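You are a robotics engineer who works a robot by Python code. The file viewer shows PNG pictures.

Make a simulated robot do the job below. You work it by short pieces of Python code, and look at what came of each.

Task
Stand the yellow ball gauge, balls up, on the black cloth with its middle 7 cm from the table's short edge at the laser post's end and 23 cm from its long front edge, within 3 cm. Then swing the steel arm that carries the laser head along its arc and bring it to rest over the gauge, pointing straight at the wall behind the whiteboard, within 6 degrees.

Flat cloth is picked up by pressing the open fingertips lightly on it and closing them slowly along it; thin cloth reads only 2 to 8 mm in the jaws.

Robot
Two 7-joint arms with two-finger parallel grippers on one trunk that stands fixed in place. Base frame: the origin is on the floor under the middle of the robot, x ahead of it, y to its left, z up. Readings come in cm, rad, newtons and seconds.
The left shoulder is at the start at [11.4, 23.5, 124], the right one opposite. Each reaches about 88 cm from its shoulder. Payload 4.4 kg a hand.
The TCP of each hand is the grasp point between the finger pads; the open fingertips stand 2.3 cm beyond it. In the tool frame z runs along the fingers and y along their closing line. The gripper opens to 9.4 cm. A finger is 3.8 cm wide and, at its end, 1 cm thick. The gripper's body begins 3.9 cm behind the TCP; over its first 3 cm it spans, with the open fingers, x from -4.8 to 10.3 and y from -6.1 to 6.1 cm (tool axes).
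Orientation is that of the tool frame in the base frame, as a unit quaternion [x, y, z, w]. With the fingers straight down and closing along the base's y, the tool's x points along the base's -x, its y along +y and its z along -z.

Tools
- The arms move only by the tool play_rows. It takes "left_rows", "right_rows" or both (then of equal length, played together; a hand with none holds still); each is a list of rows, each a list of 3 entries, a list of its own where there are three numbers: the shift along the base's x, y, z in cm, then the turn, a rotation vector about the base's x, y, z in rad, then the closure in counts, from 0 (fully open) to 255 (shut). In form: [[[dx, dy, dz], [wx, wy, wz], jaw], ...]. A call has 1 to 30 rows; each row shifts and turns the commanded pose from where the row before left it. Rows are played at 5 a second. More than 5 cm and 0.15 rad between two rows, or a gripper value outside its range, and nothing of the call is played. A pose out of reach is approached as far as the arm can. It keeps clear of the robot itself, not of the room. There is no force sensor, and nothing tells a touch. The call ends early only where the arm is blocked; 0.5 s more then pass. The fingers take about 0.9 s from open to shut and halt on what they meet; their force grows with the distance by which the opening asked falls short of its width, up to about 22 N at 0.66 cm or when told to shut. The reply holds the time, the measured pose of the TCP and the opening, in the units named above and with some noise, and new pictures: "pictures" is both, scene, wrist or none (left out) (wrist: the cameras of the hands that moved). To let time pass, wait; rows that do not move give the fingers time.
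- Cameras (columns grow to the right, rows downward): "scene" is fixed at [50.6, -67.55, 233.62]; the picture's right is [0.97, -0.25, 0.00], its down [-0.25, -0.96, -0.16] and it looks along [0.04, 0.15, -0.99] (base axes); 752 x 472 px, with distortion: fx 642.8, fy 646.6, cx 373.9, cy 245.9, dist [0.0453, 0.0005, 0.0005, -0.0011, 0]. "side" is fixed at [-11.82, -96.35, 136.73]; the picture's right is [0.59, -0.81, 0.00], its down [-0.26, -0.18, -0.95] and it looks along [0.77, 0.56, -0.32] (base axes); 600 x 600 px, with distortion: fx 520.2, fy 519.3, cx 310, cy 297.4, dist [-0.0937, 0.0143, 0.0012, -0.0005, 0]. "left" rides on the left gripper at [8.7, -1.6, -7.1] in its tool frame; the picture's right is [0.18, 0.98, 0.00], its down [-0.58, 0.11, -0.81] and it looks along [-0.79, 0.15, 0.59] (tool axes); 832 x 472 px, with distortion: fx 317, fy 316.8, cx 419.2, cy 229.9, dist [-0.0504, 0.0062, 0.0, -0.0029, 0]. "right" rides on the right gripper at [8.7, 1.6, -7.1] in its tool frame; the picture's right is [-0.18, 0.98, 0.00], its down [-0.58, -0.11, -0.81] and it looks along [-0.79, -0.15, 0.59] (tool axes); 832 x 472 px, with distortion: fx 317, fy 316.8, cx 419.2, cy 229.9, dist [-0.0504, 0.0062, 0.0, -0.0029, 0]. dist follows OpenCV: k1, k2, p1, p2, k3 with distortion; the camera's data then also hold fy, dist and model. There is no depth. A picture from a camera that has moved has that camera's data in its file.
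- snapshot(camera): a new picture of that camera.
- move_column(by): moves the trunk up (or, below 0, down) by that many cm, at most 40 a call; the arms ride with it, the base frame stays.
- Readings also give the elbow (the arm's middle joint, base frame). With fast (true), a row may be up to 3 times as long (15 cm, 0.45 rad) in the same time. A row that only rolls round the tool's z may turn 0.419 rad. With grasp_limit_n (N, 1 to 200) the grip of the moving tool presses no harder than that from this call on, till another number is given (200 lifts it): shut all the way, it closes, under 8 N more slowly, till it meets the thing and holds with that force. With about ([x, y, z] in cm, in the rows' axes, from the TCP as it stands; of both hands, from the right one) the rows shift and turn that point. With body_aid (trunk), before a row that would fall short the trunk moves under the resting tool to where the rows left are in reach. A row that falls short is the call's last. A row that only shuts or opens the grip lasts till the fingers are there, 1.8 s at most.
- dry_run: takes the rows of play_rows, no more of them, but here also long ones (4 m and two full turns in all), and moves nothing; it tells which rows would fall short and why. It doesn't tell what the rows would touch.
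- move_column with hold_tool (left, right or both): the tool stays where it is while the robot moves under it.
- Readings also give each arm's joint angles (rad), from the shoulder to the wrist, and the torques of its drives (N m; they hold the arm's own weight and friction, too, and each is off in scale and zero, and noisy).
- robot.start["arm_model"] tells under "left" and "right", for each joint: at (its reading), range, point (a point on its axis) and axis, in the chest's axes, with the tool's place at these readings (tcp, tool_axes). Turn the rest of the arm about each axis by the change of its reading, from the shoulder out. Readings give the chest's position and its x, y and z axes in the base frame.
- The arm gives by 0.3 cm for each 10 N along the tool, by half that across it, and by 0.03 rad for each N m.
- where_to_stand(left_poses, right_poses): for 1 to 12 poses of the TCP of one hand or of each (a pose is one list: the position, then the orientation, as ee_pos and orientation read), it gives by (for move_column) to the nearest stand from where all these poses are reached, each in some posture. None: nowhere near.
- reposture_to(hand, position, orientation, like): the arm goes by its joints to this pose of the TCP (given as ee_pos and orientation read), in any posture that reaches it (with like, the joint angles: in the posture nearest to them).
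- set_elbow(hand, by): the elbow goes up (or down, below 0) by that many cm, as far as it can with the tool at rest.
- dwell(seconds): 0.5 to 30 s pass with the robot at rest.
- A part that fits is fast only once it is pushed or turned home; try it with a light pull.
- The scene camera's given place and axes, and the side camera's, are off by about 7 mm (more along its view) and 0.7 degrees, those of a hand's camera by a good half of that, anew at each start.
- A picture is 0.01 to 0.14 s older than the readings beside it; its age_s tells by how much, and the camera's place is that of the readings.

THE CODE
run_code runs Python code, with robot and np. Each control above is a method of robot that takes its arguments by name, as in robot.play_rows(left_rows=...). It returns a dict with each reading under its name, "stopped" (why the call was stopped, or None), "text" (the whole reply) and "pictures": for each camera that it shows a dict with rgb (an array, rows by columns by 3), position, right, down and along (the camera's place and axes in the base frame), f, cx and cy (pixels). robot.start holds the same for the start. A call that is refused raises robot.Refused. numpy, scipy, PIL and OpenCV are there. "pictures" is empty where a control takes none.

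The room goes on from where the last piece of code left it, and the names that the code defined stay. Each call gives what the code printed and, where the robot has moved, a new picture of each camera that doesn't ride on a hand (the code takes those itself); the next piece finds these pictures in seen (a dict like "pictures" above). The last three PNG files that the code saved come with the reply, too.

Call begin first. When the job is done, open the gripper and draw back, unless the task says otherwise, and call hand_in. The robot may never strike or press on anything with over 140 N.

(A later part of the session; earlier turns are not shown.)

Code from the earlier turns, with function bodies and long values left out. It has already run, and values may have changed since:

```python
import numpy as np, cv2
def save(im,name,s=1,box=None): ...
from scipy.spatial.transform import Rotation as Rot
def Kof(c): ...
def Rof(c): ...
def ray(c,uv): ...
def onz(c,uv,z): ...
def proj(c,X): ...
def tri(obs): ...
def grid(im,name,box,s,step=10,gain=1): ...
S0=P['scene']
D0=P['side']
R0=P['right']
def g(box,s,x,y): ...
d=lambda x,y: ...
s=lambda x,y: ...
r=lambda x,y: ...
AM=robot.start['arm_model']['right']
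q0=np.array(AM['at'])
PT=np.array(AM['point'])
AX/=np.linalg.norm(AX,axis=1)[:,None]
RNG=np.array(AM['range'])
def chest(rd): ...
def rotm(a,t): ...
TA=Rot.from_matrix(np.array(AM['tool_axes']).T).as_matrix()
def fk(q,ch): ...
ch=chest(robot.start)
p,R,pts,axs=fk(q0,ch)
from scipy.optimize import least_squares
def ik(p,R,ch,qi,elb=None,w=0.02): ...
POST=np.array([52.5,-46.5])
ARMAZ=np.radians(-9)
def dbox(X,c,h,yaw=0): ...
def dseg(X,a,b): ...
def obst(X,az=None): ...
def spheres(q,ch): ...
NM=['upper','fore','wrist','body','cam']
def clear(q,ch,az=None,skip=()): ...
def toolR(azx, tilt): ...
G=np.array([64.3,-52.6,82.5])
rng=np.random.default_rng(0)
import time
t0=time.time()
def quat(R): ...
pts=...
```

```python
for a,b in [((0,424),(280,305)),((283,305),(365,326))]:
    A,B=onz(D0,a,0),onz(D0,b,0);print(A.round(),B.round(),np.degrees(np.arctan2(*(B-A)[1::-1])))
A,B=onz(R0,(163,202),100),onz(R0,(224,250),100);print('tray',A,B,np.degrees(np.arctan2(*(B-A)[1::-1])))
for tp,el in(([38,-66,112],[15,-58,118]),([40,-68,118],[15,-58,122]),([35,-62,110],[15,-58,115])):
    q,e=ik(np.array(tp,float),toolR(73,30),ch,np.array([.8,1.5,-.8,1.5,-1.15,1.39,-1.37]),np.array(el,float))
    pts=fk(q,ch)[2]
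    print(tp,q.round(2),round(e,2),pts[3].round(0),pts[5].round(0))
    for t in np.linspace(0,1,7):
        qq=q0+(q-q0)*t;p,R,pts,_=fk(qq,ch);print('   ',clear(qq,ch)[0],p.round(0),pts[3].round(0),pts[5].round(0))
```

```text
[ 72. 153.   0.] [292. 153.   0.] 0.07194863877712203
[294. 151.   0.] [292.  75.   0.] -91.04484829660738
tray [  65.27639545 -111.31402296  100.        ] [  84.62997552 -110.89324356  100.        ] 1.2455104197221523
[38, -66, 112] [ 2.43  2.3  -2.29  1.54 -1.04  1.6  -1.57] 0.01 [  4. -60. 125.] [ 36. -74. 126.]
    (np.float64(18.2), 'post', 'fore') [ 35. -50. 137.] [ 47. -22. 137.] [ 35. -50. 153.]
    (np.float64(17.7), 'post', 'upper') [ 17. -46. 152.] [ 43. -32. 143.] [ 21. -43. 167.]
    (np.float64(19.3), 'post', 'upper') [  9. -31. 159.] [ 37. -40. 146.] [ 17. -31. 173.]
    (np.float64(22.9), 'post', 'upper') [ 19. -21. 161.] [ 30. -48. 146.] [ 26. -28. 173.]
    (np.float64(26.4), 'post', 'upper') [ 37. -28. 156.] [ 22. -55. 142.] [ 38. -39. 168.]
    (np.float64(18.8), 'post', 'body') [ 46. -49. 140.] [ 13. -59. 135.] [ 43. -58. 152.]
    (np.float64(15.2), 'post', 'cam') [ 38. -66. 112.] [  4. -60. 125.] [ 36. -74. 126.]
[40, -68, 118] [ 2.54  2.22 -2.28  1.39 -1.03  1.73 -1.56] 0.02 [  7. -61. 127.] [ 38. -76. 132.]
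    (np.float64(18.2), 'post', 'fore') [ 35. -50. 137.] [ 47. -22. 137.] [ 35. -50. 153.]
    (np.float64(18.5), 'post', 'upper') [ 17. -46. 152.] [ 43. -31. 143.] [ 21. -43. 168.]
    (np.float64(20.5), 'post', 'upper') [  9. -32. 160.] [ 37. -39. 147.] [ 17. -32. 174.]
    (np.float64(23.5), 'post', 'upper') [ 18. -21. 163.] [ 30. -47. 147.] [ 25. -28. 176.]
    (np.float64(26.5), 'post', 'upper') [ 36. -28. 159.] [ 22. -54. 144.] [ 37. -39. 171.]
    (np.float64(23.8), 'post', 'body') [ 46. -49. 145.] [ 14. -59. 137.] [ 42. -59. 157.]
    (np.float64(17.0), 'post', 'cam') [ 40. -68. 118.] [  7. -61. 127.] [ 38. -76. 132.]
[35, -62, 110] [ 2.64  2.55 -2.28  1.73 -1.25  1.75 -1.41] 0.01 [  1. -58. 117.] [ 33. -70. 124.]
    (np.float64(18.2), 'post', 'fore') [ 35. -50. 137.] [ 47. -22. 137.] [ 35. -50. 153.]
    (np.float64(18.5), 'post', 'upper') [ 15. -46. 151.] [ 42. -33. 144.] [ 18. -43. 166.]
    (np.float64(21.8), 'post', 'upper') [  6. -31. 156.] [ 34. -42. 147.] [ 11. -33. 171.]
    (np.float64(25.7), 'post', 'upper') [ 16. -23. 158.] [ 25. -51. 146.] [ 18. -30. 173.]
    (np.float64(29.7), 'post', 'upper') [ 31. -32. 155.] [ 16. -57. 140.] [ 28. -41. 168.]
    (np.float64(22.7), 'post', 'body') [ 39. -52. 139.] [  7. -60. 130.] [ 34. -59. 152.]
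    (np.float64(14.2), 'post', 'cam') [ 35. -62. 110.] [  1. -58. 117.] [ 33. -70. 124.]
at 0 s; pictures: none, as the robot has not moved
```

```python
qT,e=ik(np.array([42,-64,106.]),toolR(73,30),ch,np.array([.6,1.3,-.5,1.5,-1.15,1.39,-1.37]),np.array([15,-55,100.]))
print(qT.round(2),e)
for t in np.linspace(0,1,11):
    qq=q0+(qT-q0)*t;p,R,pts,_=fk(qq,ch);print('   ',clear(qq,ch)[0],p.round(0),pts[3].round(0),pts[5].round(0),R[:,2].round(1))
```

```text
[ 0.06  1.11  0.66  1.53 -1.54  1.99 -1.36] 0.004181565229544013
    (np.float64(18.2), 'post', 'fore') [ 35. -50. 137.] [ 47. -22. 137.] [ 35. -50. 153.] [-0. -0. -1.]
    (np.float64(11.3), 'post', 'fore') [ 31. -51. 136.] [ 48. -27. 131.] [ 37. -53. 151.] [-0.4  0.1 -0.9]
    (np.float64(4.8), 'post', 'fore') [ 28. -51. 136.] [ 48. -31. 124.] [ 39. -55. 148.] [-0.6  0.3 -0.7]
    (np.float64(0.2), 'post', 'fore') [ 28. -50. 137.] [ 47. -36. 118.] [ 40. -57. 145.] [-0.8  0.5 -0.5]
    (np.float64(-0.7), 'box', 'upper') [ 30. -49. 139.] [ 43. -41. 113.] [ 41. -60. 142.] [-0.7  0.7 -0.2]
    (np.float64(-0.2), 'box', 'upper') [ 34. -48. 138.] [ 39. -45. 108.] [ 42. -62. 139.] [-0.5  0.9 -0. ]
    (np.float64(5.2), 'box', 'upper') [ 39. -48. 135.] [ 34. -49. 105.] [ 43. -64. 135.] [-0.2  1.  -0. ]
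    (np.float64(8.0), 'post', 'body') [ 43. -50. 130.] [ 28. -52. 103.] [ 43. -66. 132.] [ 0.   1.  -0.1]
    (np.float64(9.2), 'post', 'body') [ 46. -53. 122.] [ 22. -55. 103.] [ 42. -68. 128.] [ 0.2  0.9 -0.4]
    (np.float64(8.8), 'post', 'cam') [ 46. -58. 114.] [ 16. -57. 104.] [ 41. -70. 124.] [ 0.3  0.7 -0.6]
    (np.float64(11.1), 'post', 'cam') [ 42. -64. 106.] [ 11. -59. 106.] [ 40. -72. 120.] [ 0.1  0.5 -0.9]
at 0 s; pictures: none, as the robot has not moved
```

```python
def pen(q,ch,m=13):
    S=spheres(q,ch);o=obst(S[:,:3]);c=np.min([v-S[:,3] for v in o.values()],axis=0)
    far=S[10:]
    body=dseg(far[:,:3],[3,0,60],[12,0,165])-15-far[:,3]
    return np.array([max(0,m-c.min()),max(0,12-body.min()),max(0,-90-(S[:,1]-S[:,3]).min()),max(0,90-(S[:,2]-S[:,3]).min()),max(0,(S[:,2]).max()-168),max(0,-8-(S[:,0]-S[:,3]).min())])
qT,e=ik(np.array([36,-66,112.]),toolR(73,30),ch,np.array([1.,1.6,-1,1.5,-1.15,1.39,-1.37]),np.array([5,-60,110.]))
qT,e=ik(np.array([38,-66,110.]),toolR(73,25),ch,np.array([.9,1.8,-.8,1.5,-1.15,1.6,-1.37]))
print(qT.round(2),e,fk(qT,ch)[2].round(0))
N=8
def f(x):
    Q=np.vstack([q0,x.reshape(N-1,7),qT]);d=np.diff(Q,axis=0)*np.array([2,2,1.5,1.5,1,1,.7])
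    return np.concatenate([d.ravel()]+[0.3*pen(q,ch) for q in Q[1:-1]])
x0=np.array([q0+(qT-q0)*t for t in np.arange(1,N)/N])
sol=least_squares(f,np.clip(x0,RNG[:,0]+.11,RNG[:,1]-.11).ravel(),bounds=(np.tile(RNG[:,0]+.1,N-1),np.tile(RNG[:,1]-.1,N-1)),max_nfev=25)
Q=np.vstack([q0,sol.x.reshape(N-1,7),qT])
for qq in Q:
    p,R,pts,_=fk(qq,ch);print(qq.round(2),clear(qq,ch)[0],p.round(0),pts[3].round(0),pts[5].round(0),pen(qq,ch).round(1))
```

```text
[ 0.91  2.16 -1.34  1.61 -0.56  1.2  -1.86] 2.8350340344722556e-05 [[  9. -17. 121.]
 [ 11. -24. 122.]
 [  9. -34. 127.]
 [  8. -58. 138.]
 [ 17. -64. 135.]
 [ 36. -73. 125.]
 [ 37. -70. 120.]]
[2.04 0.32 1.24 1.94 1.01 2.01 1.1 ] (np.float64(18.2), 'post', 'fore') [ 35. -50. 137.] [ 47. -22. 137.] [ 35. -50. 153.] [0 0 0 0 0 0]
[2.01 0.6  0.9  1.92 0.8  1.91 0.76] (np.float64(14.3), 'post', 'upper') [ 21. -52. 145.] [ 45. -32. 139.] [ 24. -50. 160.] [0 0 0 0 0 0]
[1.98 0.89 0.57 1.91 0.59 1.85 0.42] (np.float64(12.8), 'post', 'upper') [ 10. -46. 151.] [ 41. -41. 140.] [ 17. -45. 165.] [0.2 0.  0.  0.  0.  0. ]
[1.83 1.16 0.25 1.9  0.38 1.8  0.08] (np.float64(12.9), 'post', 'upper') [ 11. -36. 155.] [ 36. -49. 137.] [ 21. -39. 167.] [0.1 0.  0.  0.  0.  0. ]
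[ 1.63  1.38 -0.08  1.87  0.17  1.74 -0.27] (np.float64(16.0), 'post', 'upper') [ 22. -28. 155.] [ 31. -54. 134.] [ 33. -37. 164.] [0.  0.  0.  0.  0.1 0. ]
[ 1.46  1.6  -0.38  1.76 -0.01  1.6  -0.67] (np.float64(20.6), 'post', 'fore') [ 37. -29. 152.] [ 24. -58. 133.] [ 43. -42. 158.] [0 0 0 0 0 0]
[ 1.29  1.83 -0.68  1.66 -0.19  1.46 -1.06] (np.float64(15.1), 'post', 'body') [ 49. -38. 141.] [ 17. -59. 134.] [ 48. -53. 148.] [0 0 0 0 0 0]
[ 1.12  2.05 -0.98  1.55 -0.38  1.33 -1.46] (np.float64(12.9), 'post', 'body') [ 50. -55. 129.] [ 10. -59. 137.] [ 44. -66. 139.] [0.1 0.  0.  0.  0.  0. ]
[ 0.91  2.16 -1.34  1.61 -0.56  1.2  -1.86] (np.float64(14.0), 'post', 'cam') [ 38. -66. 110.] [  8. -58. 138.] [ 36. -73. 125.] [0 0 0 0 0 0]
at 0 s; pictures: none, as the robot has not moved
```

```python
RD=robot.start
def upd(r):
    global RD,ch
    RD=r;ch=chest(r);q=np.array(r['right_joint angles'])
    print('stop',r['stopped'],'tcp',r['right_ee_pos'],'w',r['right_gripper_width'],'q',q.round(2),'elb',r['right_elbow'],'chest',r['chest position'],[(float(a),b,c) for a,b,c in clear(q,ch)[:3]])
    return q
def goq(q):
    p,R,_,_=fk(q,ch)
    r=robot.reposture_to(hand='right',position=p.tolist(),orientation=quat(R),like=list(map(float,q)))
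    qq=upd(r);return np.abs(qq-q).max()
for i in(1,2,3,4):
    dv=goq(Q[i]);print('dev',dv)
    if dv>.25: break
print(RD['text'])
```

```text
stop None tcp [20.88, -52.06, 144.47] w 9.44 q [2.33 0.41 1.14 1.93 0.63 1.65 1.07] elb [41.07, -22.19, 147.3] chest [7.24, -0.06, 121.61] [(25.6, 'post', 'upper'), (27.1, 'rod', 'upper'), (31.4, 'box', 'upper')]
dev 0.31278995597047543
clock: 2.2
left_ee_pos: [52.81, -4.15, 133.34]
left_orientation: [0.0, 1.0, 0.001, -0.001]
left_gripper_width: 9.4
left_joint angles: [2.051, 0.654, -1.093, 1.546, -1.173, 1.85, -1.703]
left_joint torques: [24.04, 7.04, 11.32, -3.55, 0.02, 0.27, 0.19]
left_elbow: [45.6, 28.03, 138.69]
right_ee_pos: [20.88, -52.06, 144.47]
right_orientation: [0.068, 0.989, -0.078, -0.102]
right_gripper_width: 9.44
right_joint angles: [2.325, 0.41, 1.136, 1.929, 0.627, 1.648, 1.073]
right_joint torques: [15.0, -1.39, -5.89, -5.17, -0.17, -0.01, -0.08]
right_elbow: [41.07, -22.19, 147.3]
trunk travel left (down, up): [-22.5, 16.3]
chest position: [7.24, -0.06, 121.61]
chest axes: [[0.9874, 0.0, -0.1579], [0.0, 1.0, 0.0], [0.1579, 0.0, 0.9874]]
at 2 s; pictures: scene, side
```

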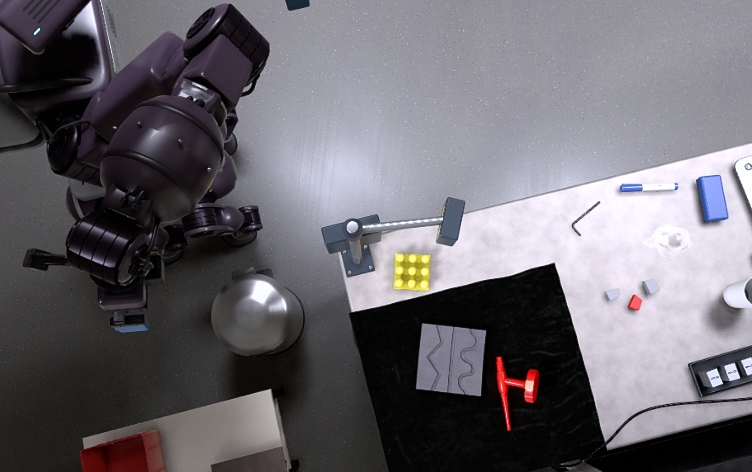

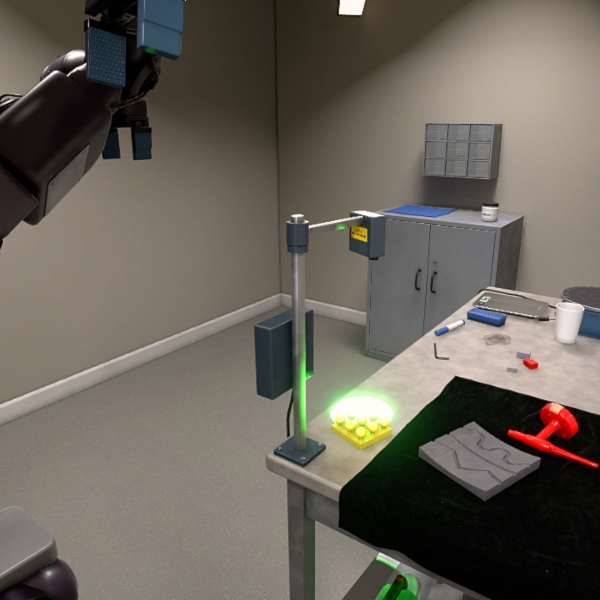

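```python
for i in(2,3,4):
    dv=goq(Q[i]);print('dev',dv)
    if dv>.6: break
```

```text
stop None tcp [10.38, -45.86, 150.6] w 9.44 q [2.54 0.33 1.06 1.93 0.15 1.54 1.22] elb [34.89, -17.74, 152.97] chest [6.97, 0.03, 121.65] [(32.1, 'post', 'upper'), (33.6, 'rod', 'upper'), (34.9, 'box', 'upper')]
dev 0.8003785998386632
at 4 s; pictures: scene, side
```

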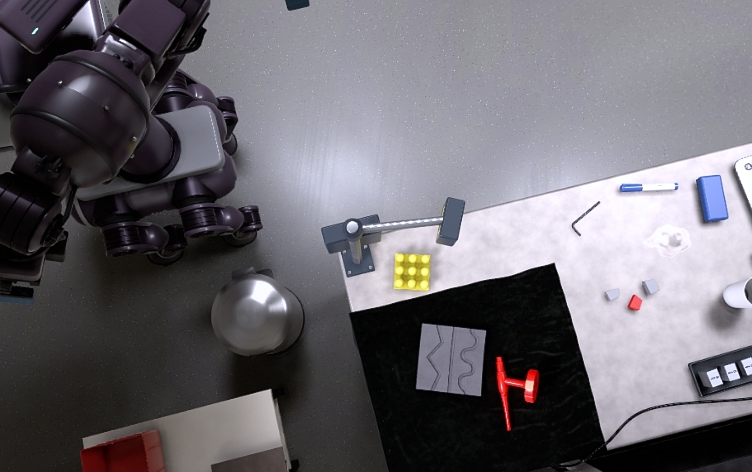

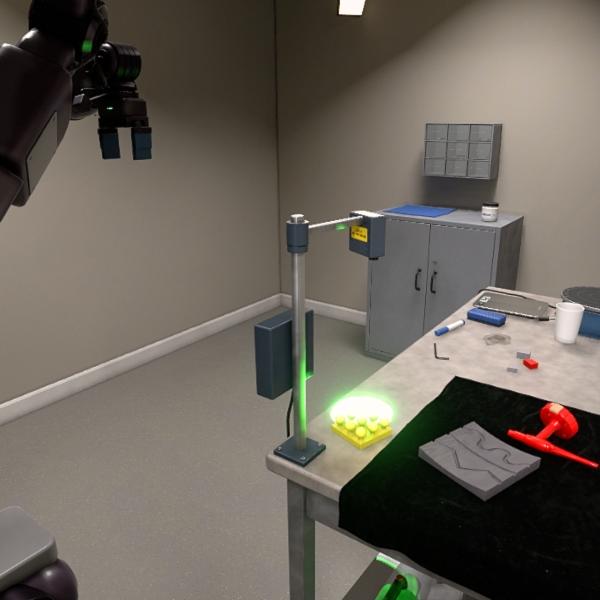

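```python
def curq(): return np.array(RD['right_joint angles'])
def selfmotion(q,sgn,n=40,step=.08):
    p,R,_,_=fk(q,ch);out=[];prev=None
    for i in range(n):
        pp,RR,pts,axs=fk(q,ch)
        J=np.vstack([np.cross(axs,pp-pts).T,30*axs.T]);v=np.linalg.svd(J)[2][-1]
        if prev is None:
            if (fk(q+.01*v,ch)[2][3][2]-pts[3][2])*sgn<0: v=-v
        elif v@prev<0: v=-v
        prev=v;q=q+step*v+np.linalg.pinv(J)@np.concatenate([p-pp,30*Rot.from_matrix(R@RR.T).as_rotvec()])
        if (q<RNG[:,0]).any() or (q>RNG[:,1]).any(): break
        out.append(q)
    return out
for qq in selfmotion(curq(),-1)[::3]: print(qq.round(2),fk(qq,ch)[2][3].round(0),clear(qq,ch)[0])
upd(robot.set_elbow(hand='right',by=-16));print(RD['text'][-300:])
```

```text
[2.5  0.35 1.02 1.93 0.18 1.54 1.17] [ 36. -19. 152.] (np.float64(31.2), 'post', 'upper')
[2.39 0.43 0.92 1.93 0.27 1.58 1.03] [ 39. -22. 150.] (np.float64(27.9), 'post', 'upper')
[2.29 0.52 0.83 1.92 0.35 1.62 0.88] [ 41. -26. 148.] (np.float64(24.5), 'post', 'upper')
[2.19 0.62 0.75 1.92 0.43 1.68 0.74] [ 42. -30. 145.] (np.float64(20.7), 'post', 'upper')
[2.1  0.73 0.67 1.91 0.51 1.75 0.6 ] [ 42. -35. 143.] (np.float64(16.5), 'post', 'upper')
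[2.   0.85 0.59 1.91 0.57 1.83 0.46] [ 41. -39. 141.] (np.float64(13.3), 'post', 'upper')
[1.91 0.98 0.53 1.9  0.63 1.92 0.33] [ 40. -44. 138.] (np.float64(11.5), 'post', 'upper')
stop None tcp [10.24, -45.73, 150.64] w 9.44 q [1.85 1.07 0.49 1.9  0.66 1.99 0.23] elb [38.13, -46.89, 137.05] chest [6.7, -0.02, 121.72] [(11.7, 'post', 'upper'), (13.5, 'rod', 'upper'), (22.8, 'box', 'upper')]
 1.902, 0.665, 1.991, 0.232]
right_joint torques: [10.08, -0.08, -2.39, -3.03, 0.13, -0.34, -0.03]
right_elbow: [38.13, -46.89, 137.05]
trunk travel left (down, up): [-22.5, 16.3]
chest position: [6.7, -0.02, 121.72]
chest axes: [[0.9887, -0.0001, -0.15], [0.0, 1.0, -0.0005], [0.15, 0.0005, 0.9887]]
at 7 s; pictures: scene, side
```

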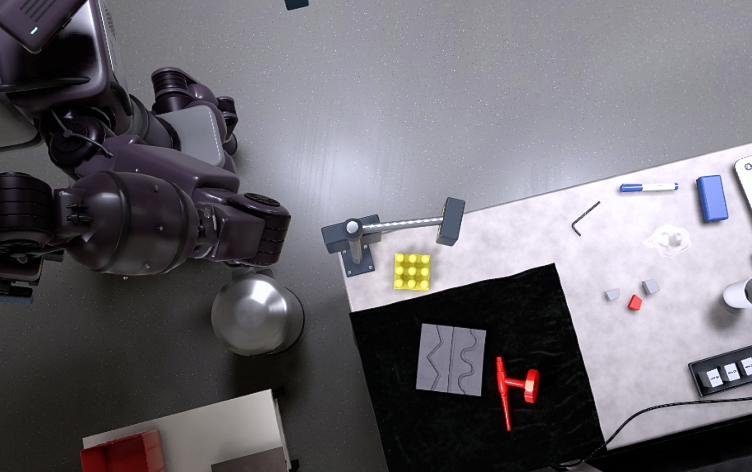

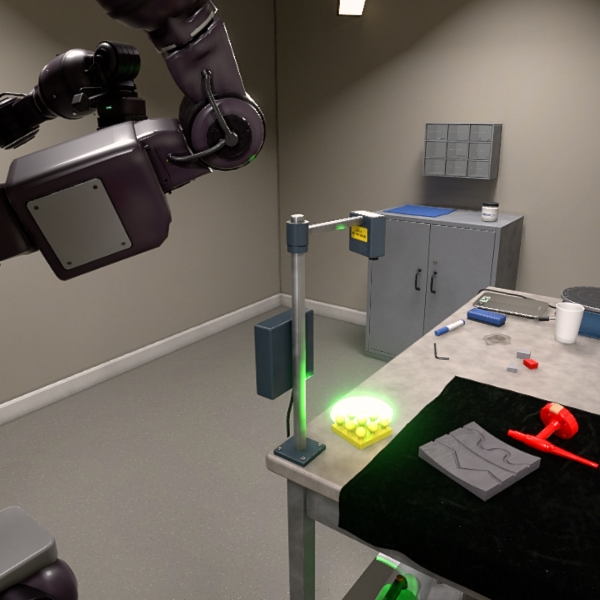

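```python
for i in(3,4,5):
    dv=goq(Q[i]);print('dev',dv)
    if dv>.6 or clear(curq(),ch)[0][0]<8: break
```

```text
stop None tcp [10.32, -36.03, 155.08] w 9.44 q [1.82 1.13 0.27 1.9  0.37 1.78 0.11] elb [36.98, -47.84, 137.11] chest [6.89, 0.06, 121.93] [(12.6, 'post', 'upper'), (14.3, 'rod', 'upper'), (23.2, 'box', 'upper')]
dev 0.031611627747840876
stop None tcp [22.19, -28.28, 155.39] w 9.44 q [ 1.67  1.4  -0.12  1.86  0.18  1.75 -0.28] elb [30.53, -54.15, 134.5] chest [7.22, 0.02, 121.4] [(16.5, 'post', 'upper'), (18.0, 'rod', 'upper'), (23.8, 'box', 'upper')]
dev 0.04311398485238671
stop None tcp [37.39, -28.53, 151.04] w 9.44 q [ 1.42  1.57 -0.33  1.76 -0.04  1.6  -0.64] elb [25.71, -57.17, 132.22] chest [7.08, -0.06, 121.58] [(19.3, 'post', 'fore'), (20.9, 'rod', 'fore'), (25.1, 'box', 'upper')]
dev 0.04835152373470453
at 12 s; pictures: scene, side
```

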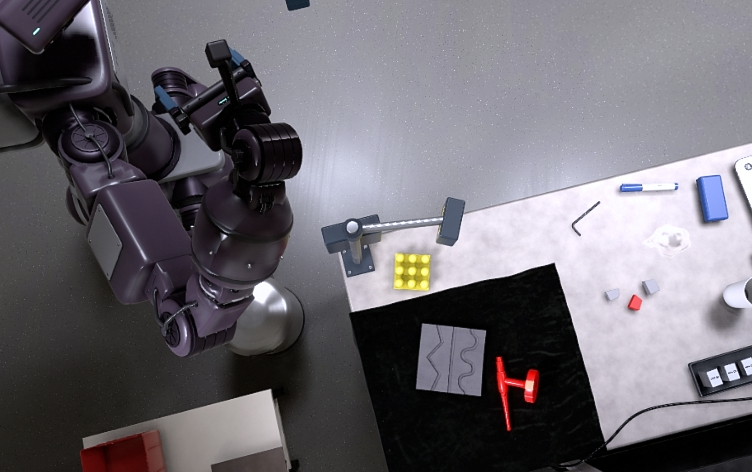

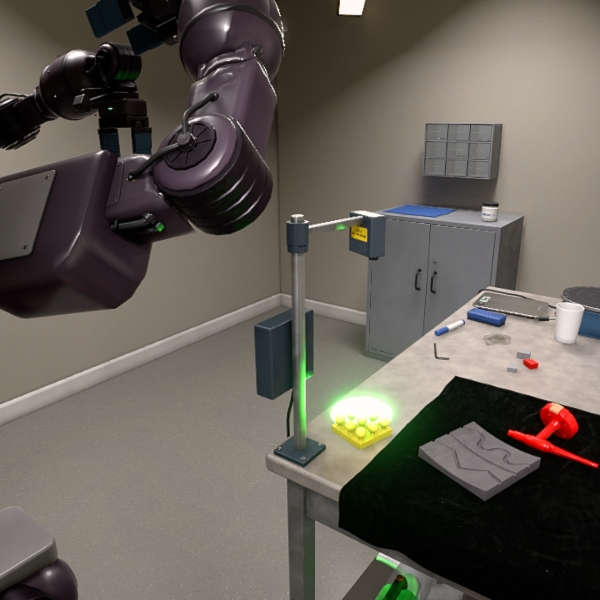

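```python
print(goq(Q[6]))
q7,e=ik(np.array([48,-62,131.]),toolR(85,35),ch,Q[7]);print(q7.round(2),e)
print([clear(curq()+(q7-curq())*t,ch)[0] for t in np.linspace(0,1,5)])
print(goq(q7))
W=[]
def wrist(name='w.png',s=1.4):
    c=robot.snapshot(camera='right')['pictures']['right'];W.append(c);save(c['rgb'],name,s);print('W',len(W)-1,c['position']);return c
c=wrist()
```

```text
stop None tcp [48.73, -37.96, 141.17] w 9.44 q [ 1.21  1.81 -0.59  1.65 -0.21  1.47 -1.05] elb [17.56, -59.3, 133.48] chest [6.96, 0.04, 121.63] [(14.9, 'post', 'body'), (17.1, 'rod', 'body'), (22.2, 'head', 'body')]
0.08864392290196199
[-0.15  2.15  0.1   1.09 -0.37  1.79 -1.79] 0.0021803549395453844
[(np.float64(14.9), 'post', 'body'), (np.float64(13.1), 'post', 'body'), (np.float64(15.6), 'post', 'body'), (np.float64(18.4), 'post', 'body'), (np.float64(18.8), 'post', 'body')]
stop None tcp [48.0, -61.95, 130.92] w 9.44 q [-0.12  2.14  0.09  1.1  -0.39  1.79 -1.78] elb [16.02, -56.13, 140.44] chest [7.03, -0.01, 121.55] [(18.8, 'post', 'body'), (20.3, 'rod', 'body'), (21.7, 'head', 'body')]
0.02760696998809578
W 0 [ 49.92 -58.99 141.89]
at 18 s; pictures: scene, side, w.png
```

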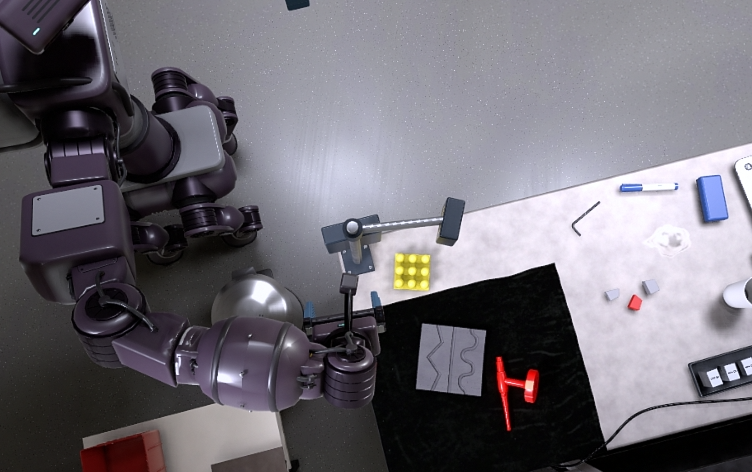

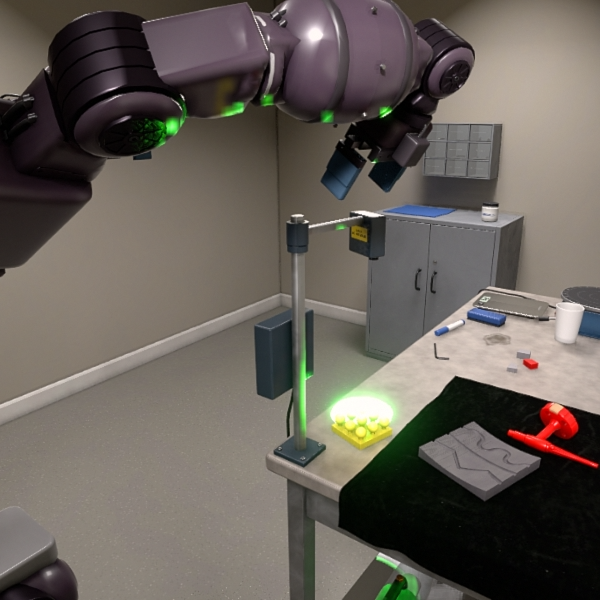

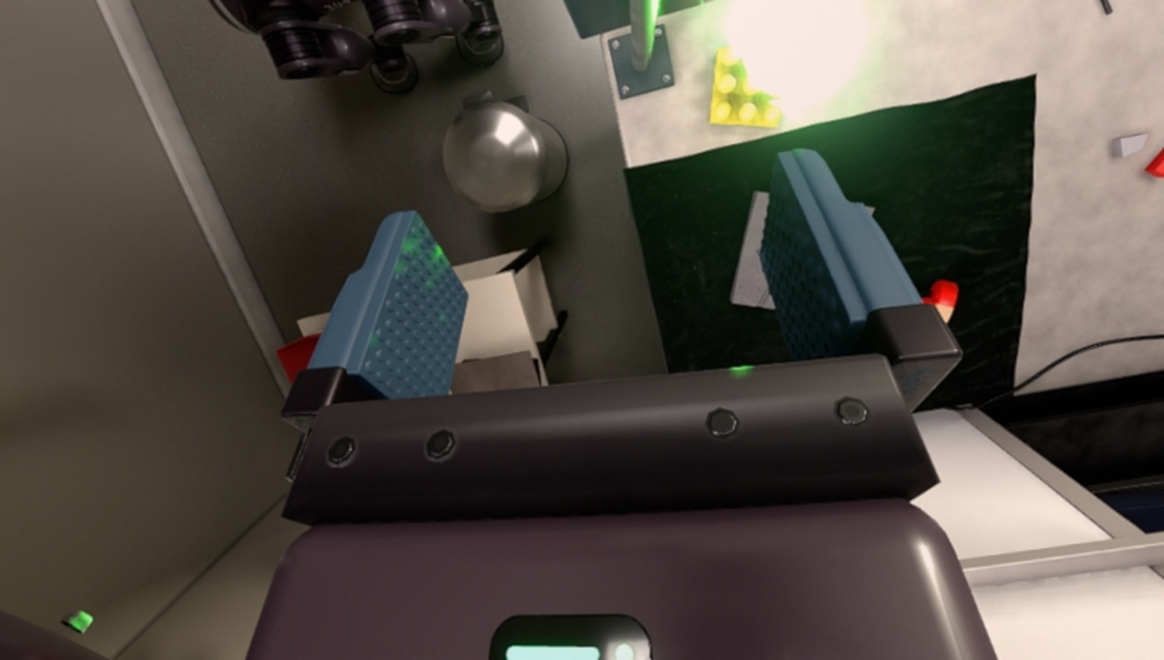

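```python
print('cart',tri([(S0,(271,389)),(W[0],(513/1.4,272/1.4))]))
print('bin',tri([(S0,(250,316)),(W[0],(495/1.4,158/1.4))]))
def curpose(): return np.array(RD['right_ee_pos']),Rot.from_quat(RD['right_orientation']).as_matrix()
CP,CR=curpose()
JAW=0
def rows_to(p,R,step=2.5,rstep=.08,jaw=None,p0=None,R0_=None):
    p0=CP if p0 is None else p0;R0_=CR if R0_ is None else R0_
    d=np.array(p,float)-p0;w=Rot.from_matrix(R@R0_.T).as_rotvec()
    n=max(1,int(np.ceil(max(np.linalg.norm(d)/step,np.linalg.norm(w)/rstep))))
    return [[(d/n).tolist(),(w/n).tolist(),JAW if jaw is None else jaw]]*n
def move(p,R=None,step=2.5,rstep=.08,**kw):
    global CP,CR
    R=CR if R is None else R
    rows=rows_to(p,R,step,rstep)
    for i in range(0,len(rows),30):
        r=robot.play_rows(right_rows=rows[i:i+30],pictures='none',**kw)
        if r['stopped']: break
    upd(r);pm,Rm=curpose()
    err=np.linalg.norm(pm-p);ea=np.linalg.norm(Rot.from_matrix(Rm@R.T).as_rotvec())
    if r['stopped'] or err>1: print(r['text']);CP,CR=pm,Rm
    else: CP,CR=np.array(p,float),R
    print('   err',(pm-p).round(2),round(ea,3))
    return not r['stopped'] and err<1
move([48,-68,128],toolR(80,33))
upd(robot.move_column(by=-10));print(RD['text'])
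CP,CR=curpose()
```

```text
cart (array([ 22.95, -71.08,  61.73]), array([1.11, 1.11]))
bin (array([ 13.47, -46.81,  17.26]), array([0.68, 0.68]))
stop None tcp [48.09, -68.01, 128.12] w 9.44 q [-0.46  2.18  0.17  0.87 -0.29  1.8  -1.93] elb [19.08, -55.47, 139.56] chest [7.02, -0.02, 121.56] [(20.7, 'post', 'cam'), (22.4, 'rod', 'cam'), (23.6, 'head', 'body')]
   err [ 0.09 -0.01  0.12] 0.005
stop None tcp [47.67, -68.04, 118.3] w 9.44 q [-0.49  1.7   1.28  1.14 -0.93  2.01 -1.54] elb [17.91, -61.24, 118.42] chest [14.29, -0.07, 111.79] [(15.4, 'post', 'cam'), (16.9, 'rod', 'cam'), (19.9, 'head', 'cam')]
clock: 21.1
left_ee_pos: [52.44, -4.16, 123.71]
left_orientation: [-0.002, 1.0, -0.002, 0.003]
left_gripper_width: 9.4
left_joint angles: [2.22, 0.656, -0.85, 1.763, -1.196, 2.007, -1.396]
left_joint torques: [20.58, 5.35, 9.33, -3.43, -0.21, 0.22, 0.05]
left_elbow: [55.03, 26.78, 124.05]
right_ee_pos: [47.67, -68.04, 118.3]
right_orientation: [0.735, 0.615, 0.219, -0.183]
right_gripper_width: 9.44
right_joint angles: [-0.489, 1.696, 1.279, 1.143, -0.927, 2.012, -1.539]
right_joint torques: [3.35, 13.8, 9.78, 1.09, 0.67, 0.11, -0.02]
right_elbow: [17.91, -61.24, 118.42]
trunk travel left (down, up): [-12.5, 26.3]
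chest position: [14.29, -0.07, 111.79]
chest axes: [[0.8977, -0.0001, -0.4407], [0.0002, 1.0, 0.0002], [0.4407, -0.0003, 0.8977]]
at 21 s; pictures: scene, side
```

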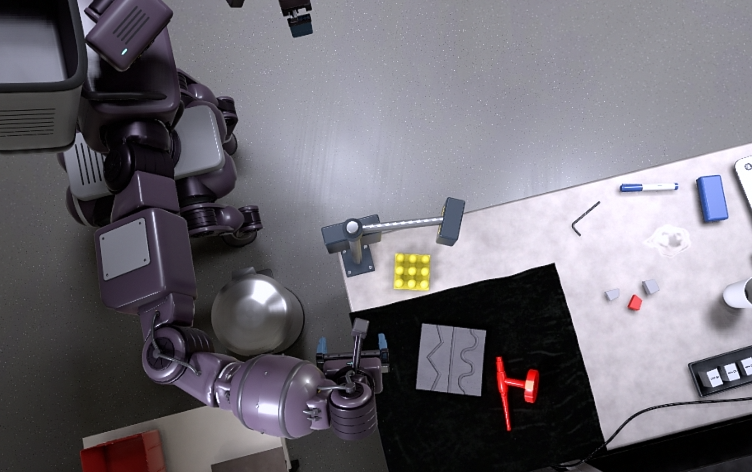

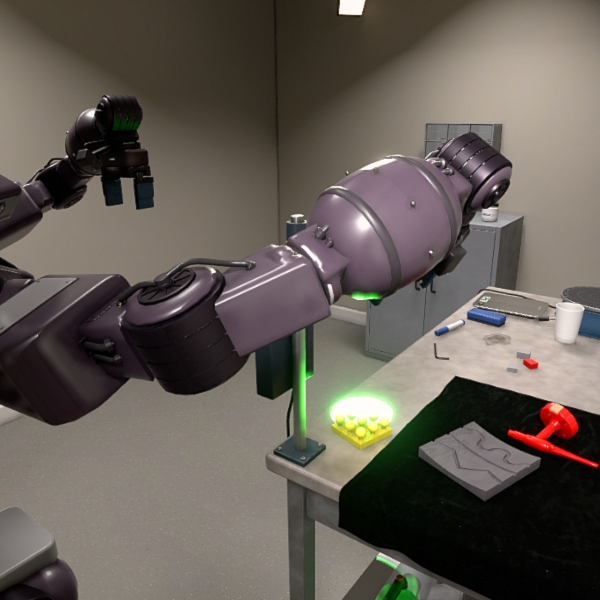

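```python
for P_,az,tilt in((G,73,25),(G,73,30),(G,73,35),([55,-65,83.2],73,30),([60,-64,98],73,30)):
    q,e=ik(np.array(P_,float),toolR(az,tilt),ch,curq(),np.array([25,-60,105.]))
    print(P_,az,tilt,q.round(2),round(e,2),fk(q,ch)[2][3].round(0),clear(q,ch)[:3])
    if tilt==30:
      for sg in(1,-1):
        for qq in selfmotion(q,sg,n=12)[3::4]: print('     ',qq.round(2),fk(qq,ch)[2][3].round(0),clear(qq,ch,skip=('table','block'))[0])
```

```text
[ 64.3 -52.6  82.5] 73 25 [-1.13  2.27  0.82  1.31 -0.37  0.82 -1.75] 0.01 [ 36. -55. 119.] [(np.float64(2.2), 'post', 'fore'), (np.float64(4.0), 'table', 'body'), (np.float64(4.1), 'box', 'body')]
[ 64.3 -52.6  82.5] 73 30 [-1.13  2.28  0.77  1.28 -0.19  0.85 -1.89] 0.01 [ 36. -55. 119.] [(np.float64(2.8), 'post', 'fore'), (np.float64(3.5), 'table', 'body'), (np.float64(4.5), 'box', 'fore')]
      [-1.01  2.34  0.56  1.29 -0.02  0.84 -1.99] [ 38. -53. 120.] (np.float64(2.0), 'post', 'fore')
      [-0.92  2.41  0.36  1.29  0.17  0.85 -2.11] [ 39. -51. 121.] (np.float64(0.8), 'post', 'fore')
      [-0.87  2.5   0.19  1.29  0.38  0.87 -2.24] [ 41. -49. 122.] (np.float64(-1.0), 'post', 'fore')
[ 64.3 -52.6  82.5] 73 35 [-1.13  2.3   0.71  1.25 -0.01  0.9  -2.03] 0.01 [ 37. -54. 119.] [(np.float64(3.0), 'table', 'body'), (np.float64(3.2), 'post', 'fore'), (np.float64(4.7), 'box', 'fore')]
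[55, -65, 83.2] 73 30 [ 0.22  1.48  0.03  1.27 -1.08  1.33 -1.65] 0.0 [ 21. -62. 106.] [(np.float64(2.7), 'block', 'body'), (np.float64(4.2), 'table', 'body'), (np.float64(11.9), 'post', 'cam')]
      [ 0.23  1.6  -0.16  1.27 -0.89  1.23 -1.73] [ 22. -62. 110.] (np.float64(11.9), 'post', 'cam')
      [ 0.32  1.69 -0.38  1.28 -0.73  1.15 -1.8 ] [ 23. -61. 112.] (np.float64(11.9), 'post', 'cam')
      [ 0.47  1.75 -0.62  1.29 -0.62  1.11 -1.86] [ 25. -61. 114.] (np.float64(11.9), 'post', 'cam')
      [ 0.24  1.35  0.19  1.27 -1.27  1.46 -1.6 ] [ 20. -61. 102.] (np.float64(11.9), 'post', 'cam')
      [ 0.3   1.21  0.34  1.28 -1.46  1.61 -1.56] [ 21. -59.  97.] (np.float64(11.9), 'post', 'cam')
      [ 0.38  1.08  0.48  1.28 -1.65  1.76 -1.56] [ 22. -57.  93.] (np.float64(11.9), 'post', 'cam')
[60, -64, 98] 73 30 [-1.13  1.99  1.15  1.14 -0.57  1.31 -1.74] 0.0 [ 27. -59. 121.] [(np.float64(7.2), 'head', 'cam'), (np.float64(11.8), 'post', 'fore'), (np.float64(12.3), 'rod', 'cam')]
      [-0.92  1.99  0.92  1.15 -0.53  1.3  -1.75] [ 27. -59. 122.] (np.float64(7.2), 'head', 'cam')
      [-0.72  2.01  0.68  1.16 -0.48  1.29 -1.77] [ 27. -58. 122.] (np.float64(7.2), 'head', 'cam')
      [-0.52  2.03  0.43  1.17 -0.42  1.28 -1.8 ] [ 28. -58. 123.] (np.float64(7.2), 'head', 'cam')
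at 21 s; pictures: none, as the robot has not moved
```

```python
def chp(pos,ang): return (np.array(pos,float),rotm([0,1,0],ang))
for nm,c2 in(('now',ch),('low',chp([19,0,103],.68))):
  for tilt in(30,35,40):
    for ez in(90,100,110):
      q,e=ik(G+[0,0,.7],toolR(73,tilt),c2,np.array([.4,1.3,-.1,1.3,-1.2,1.3,-1.5]),np.array([25,-60,ez]))
      print(nm,tilt,q.round(2),round(e,2),fk(q,c2)[2][3].round(0),[(float(a),b,c) for a,b,c in clear(q,c2)[:4]])
```

```text
now 30 [ 0.59  1.08  0.16  1.42 -1.62  1.6  -1.27] 0.0 [ 28. -56.  93.] [(3.9, 'post', 'fore'), (4.2, 'box', 'body'), (4.2, 'table', 'body'), (5.7, 'block', 'body')]
now 30 [ 0.58  1.31 -0.12  1.42 -1.35  1.35 -1.3 ] 0.0 [ 27. -59. 100.] [(4.2, 'box', 'body'), (4.2, 'table', 'body'), (5.0, 'post', 'fore'), (5.7, 'block', 'body')]
now 30 [ 0.78  1.56 -0.63  1.43 -1.    1.09 -1.41] 0.0 [ 29. -60. 109.] [(4.2, 'box', 'body'), (4.2, 'table', 'body'), (5.3, 'post', 'fore'), (5.7, 'block', 'body')]
now 35 [ 0.58  1.08  0.17  1.39 -1.54  1.57 -1.31] 0.0 [ 27. -56.  93.] [(3.7, 'table', 'body'), (4.7, 'box', 'body'), (4.7, 'post', 'fore'), (5.3, 'block', 'body')]
now 35 [ 0.57  1.32 -0.13  1.39 -1.25  1.33 -1.35] 0.0 [ 27. -59. 100.] [(3.7, 'table', 'body'), (4.7, 'box', 'body'), (5.3, 'block', 'body'), (5.7, 'post', 'body')]
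now 35 [ 0.78  1.56 -0.65  1.4  -0.88  1.08 -1.5 ] 0.0 [ 29. -60. 109.] [(3.7, 'table', 'body'), (4.7, 'box', 'body'), (5.3, 'block', 'body'), (5.7, 'post', 'body')]
now 40 [ 0.57  1.08  0.17  1.35 -1.45  1.55 -1.35] 0.0 [ 27. -56.  93.] [(3.2, 'table', 'body'), (4.6, 'block', 'wrist'), (5.1, 'box', 'body'), (5.4, 'post', 'fore')]
now 40 [ 0.57  1.32 -0.14  1.35 -1.15  1.31 -1.42] 0.0 [ 27. -59. 100.] [(3.2, 'table', 'body'), (4.6, 'block', 'wrist'), (5.1, 'box', 'body'), (5.9, 'post', 'body')]
now 40 [ 0.78  1.56 -0.68  1.37 -0.76  1.08 -1.59] 0.0 [ 29. -60. 108.] [(3.2, 'table', 'body'), (4.6, 'block', 'wrist'), (5.1, 'box', 'body'), (5.9, 'post', 'body')]
low 30 [ 0.51  1.32  0.41  1.62 -1.39  1.58 -1.14] 0.0 [ 28. -60.  91.] [(4.2, 'box', 'body'), (4.2, 'table', 'body'), (5.3, 'post', 'fore'), (5.7, 'block', 'body')]
low 30 [ 0.31  1.58  0.31  1.61 -1.12  1.3  -1.24] 0.0 [ 27. -61. 100.] [(4.2, 'box', 'body'), (4.2, 'table', 'body'), (5.6, 'post', 'body'), (5.7, 'block', 'body')]
low 30 [-0.18  1.83  0.52  1.58 -0.8   1.07 -1.42] 0.0 [ 29. -60. 109.] [(4.2, 'box', 'body'), (4.2, 'table', 'body'), (5.4, 'post', 'fore'), (5.7, 'block', 'body')]
low 35 [ 0.5   1.32  0.41  1.6  -1.31  1.55 -1.18] 0.0 [ 27. -60.  90.] [(3.7, 'table', 'body'), (4.7, 'box', 'body'), (5.3, 'block', 'body'), (5.7, 'post', 'body')]
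low 35 [ 0.29  1.58  0.31  1.58 -1.02  1.27 -1.3 ] 0.0 [ 27. -62. 100.] [(3.7, 'table', 'body'), (4.7, 'box', 'body'), (5.3, 'block', 'body'), (5.7, 'post', 'body')]
low 35 [-0.19  1.83  0.5   1.56 -0.68  1.06 -1.51] 0.0 [ 29. -60. 109.] [(3.7, 'table', 'body'), (4.7, 'box', 'body'), (5.3, 'block', 'body'), (5.7, 'post', 'body')]
low 40 [ 0.48  1.31  0.42  1.57 -1.23  1.52 -1.22] 0.0 [ 27. -60.  90.] [(3.2, 'table', 'body'), (4.6, 'block', 'wrist'), (5.1, 'box', 'body'), (5.9, 'post', 'body')]
low 40 [ 0.27  1.58  0.31  1.56 -0.92  1.25 -1.37] 0.0 [ 27. -62. 100.] [(3.2, 'table', 'body'), (4.6, 'block', 'wrist'), (5.1, 'box', 'body'), (5.9, 'post', 'body')]
low 40 [-0.17  1.83  0.45  1.53 -0.56  1.06 -1.6 ] 0.0 [ 29. -60. 108.] [(3.2, 'table', 'body'), (4.6, 'block', 'wrist'), (5.1, 'box', 'body'), (5.9, 'post', 'body')]
at 21 s; pictures: none, as the robot has not moved
```

```python
move([50,-67,108],toolR(73,30))
c=wrist('w1.png')
move([53,-64,98],toolR(73,30))
c=wrist('w2.png')
```

```text
stop None tcp [50.34, -66.89, 107.72] w 9.44 q [-0.55  1.64  1.07  1.32 -0.92  1.69 -1.52] elb [16.39, -61.68, 117.39] chest [14.51, 0.01, 111.78] [(12.0, 'post', 'cam'), (13.1, 'rod', 'cam'), (15.1, 'head', 'cam')]
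   err [ 0.34  0.11 -0.28] 0.01
W 1 [ 53.07 -63.66 118.25]
stop None tcp [53.27, -63.9, 97.9] w 9.44 q [-0.53  1.72  0.74  1.4  -0.81  1.37 -1.6 ] elb [18.75, -61.47, 117.65] chest [14.37, -0.07, 111.87] [(10.4, 'post', 'cam'), (11.2, 'head', 'cam'), (12.4, 'box', 'cam')]
   err [ 0.27  0.1  -0.1 ] 0.009
W 2 [ 56.14 -60.61 108.5 ]
at 24 s; pictures: scene, side, w1.png, w2.png
```

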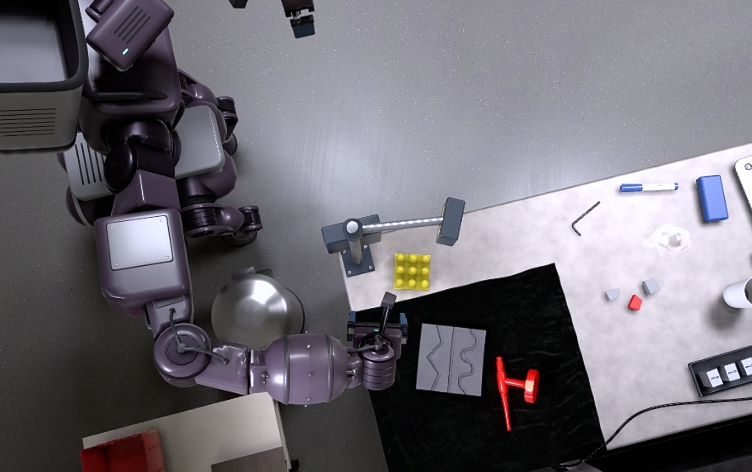

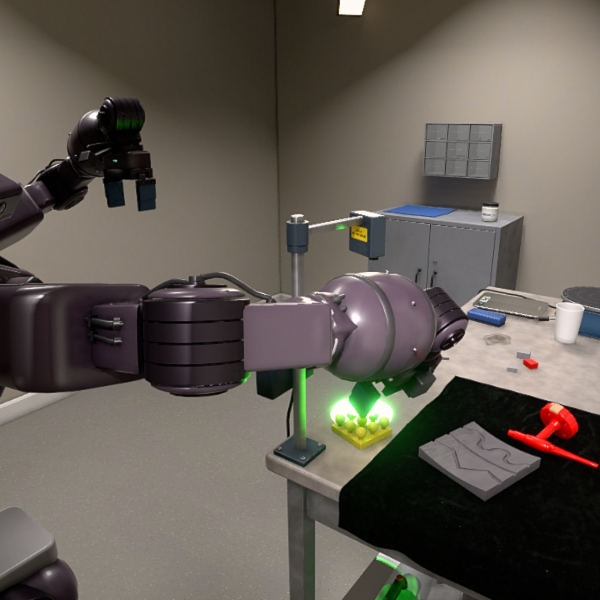

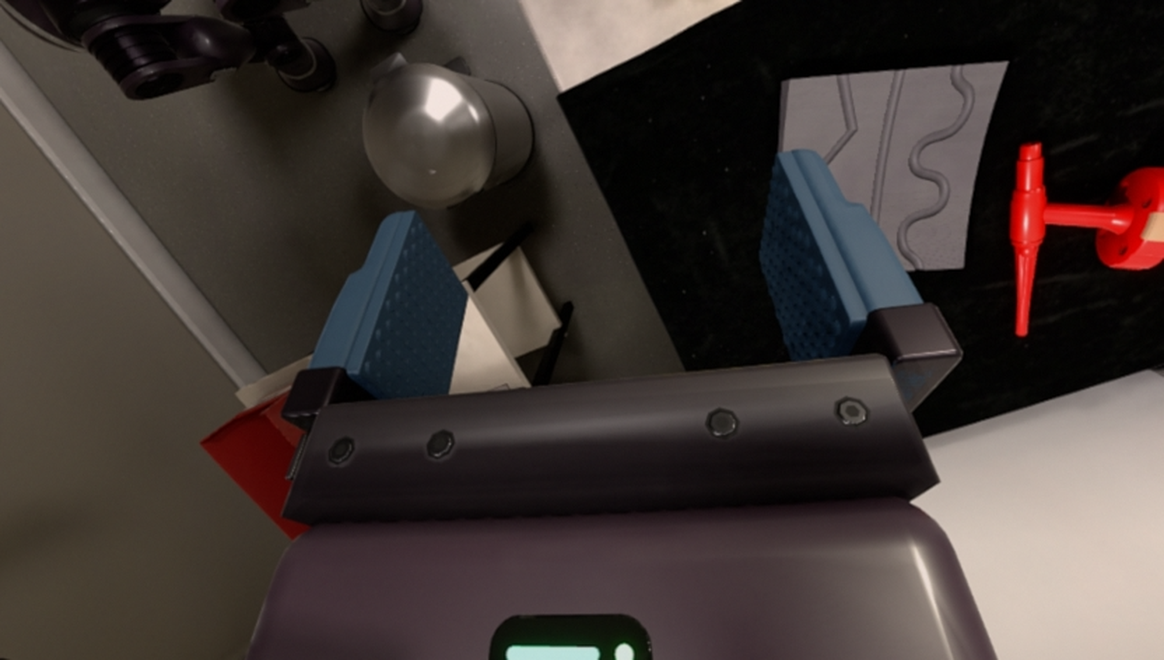

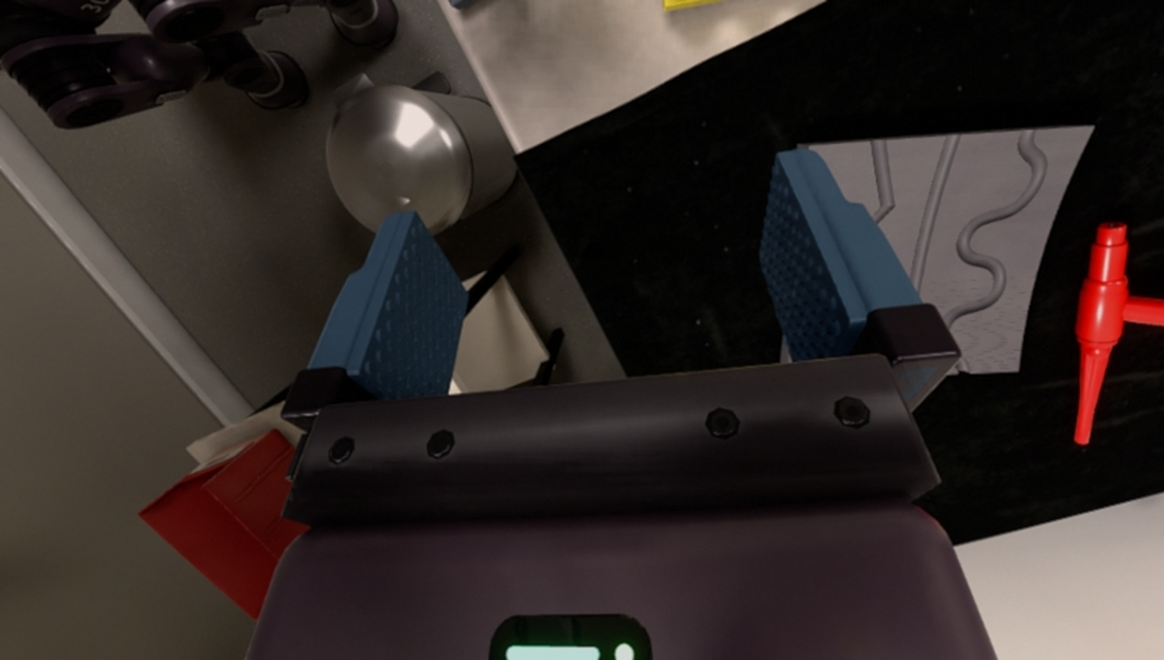

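```python
upd(robot.set_elbow(hand='right',by=-12))
move([62,-59,95])
c=wrist('w1.png')
```

```text
stop None tcp [53.3, -63.83, 97.86] w 9.44 q [ 0.09  1.42  0.6   1.43 -1.23  1.7  -1.4 ] elb [18.69, -61.85, 105.62] chest [14.52, 0.04, 111.61] [(10.3, 'post', 'cam'), (11.3, 'head', 'cam'), (12.4, 'box', 'cam')]
stop None tcp [62.56, -58.88, 94.87] w 9.44 q [ 0.52  1.44  0.14  1.36 -1.26  1.6  -1.32] elb [26.24, -60.56, 104.9] chest [14.7, 0.03, 111.68] [(4.2, 'head', 'cam'), (9.1, 'post', 'body'), (9.2, 'box', 'cam')]
   err [ 0.56  0.12 -0.13] 0.011
W 3 [ 65.3  -55.61 105.37]
at 27 s; pictures: scene, side, w1.png
```

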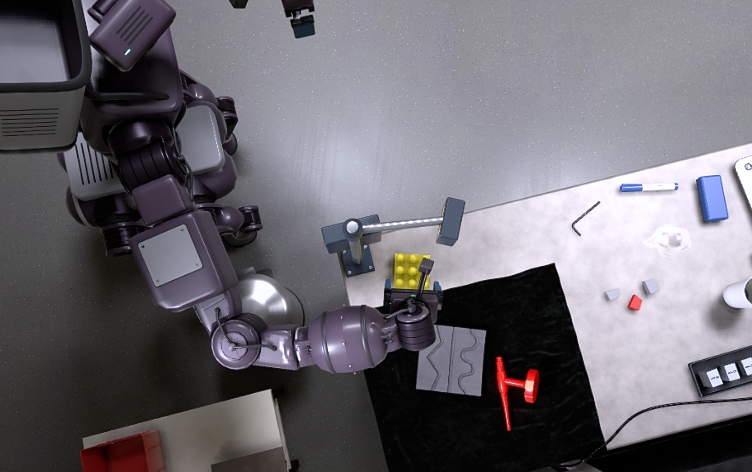

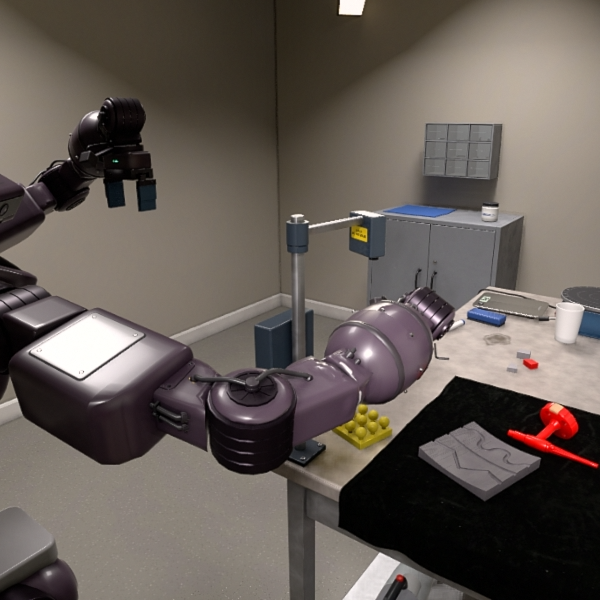

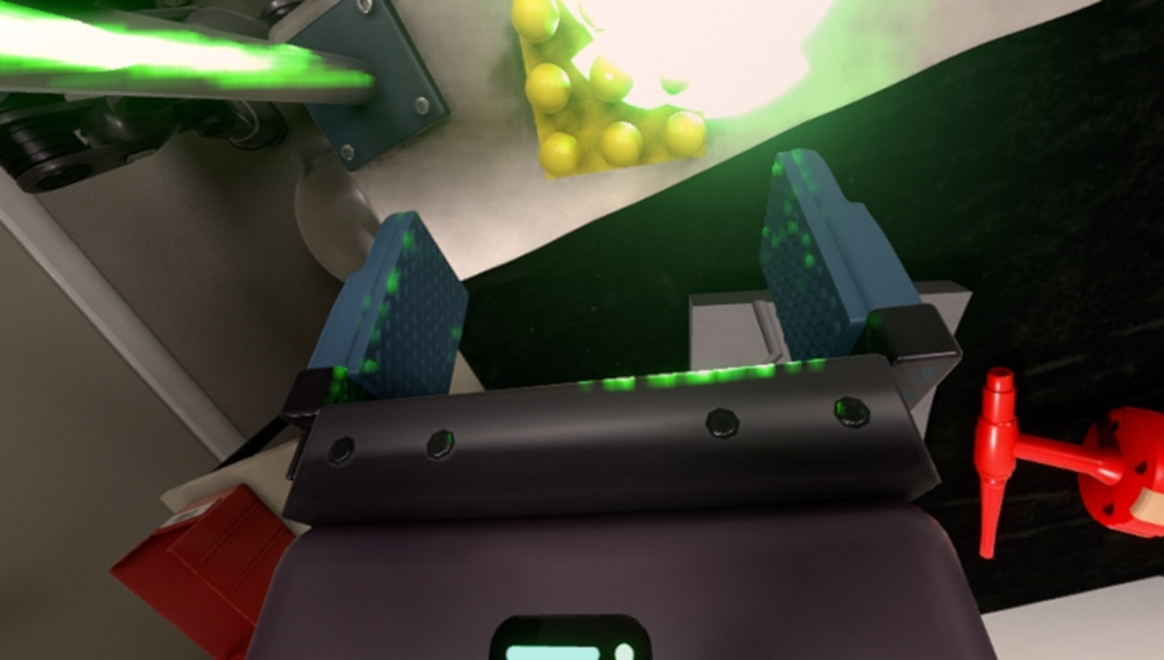

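```python
CP,CR=curpose()
move([63.8,-54.5,89.5],toolR(73,30),step=1.5)
c=wrist('w1.png')
grid(W[3]['rgb'],'a.png',(230,0,530,150),4)
grid(W[4]['rgb'],'b.png',(300,0,600,230),4)
```

```text
stop None tcp [63.67, -54.73, 89.25] w 9.44 q [ 0.54  1.35  0.06  1.44 -1.34  1.48 -1.26] elb [26.68, -60.02, 101.7] chest [14.68, 0.04, 111.69] [(5.6, 'box', 'body'), (6.3, 'post', 'body'), (8.5, 'head', 'cam')]
   err [-0.13 -0.23 -0.25] 0.003
W 4 [ 66.35 -51.29  99.96]
at 29 s; pictures: scene, side, w1.png, a.png, b.png
```

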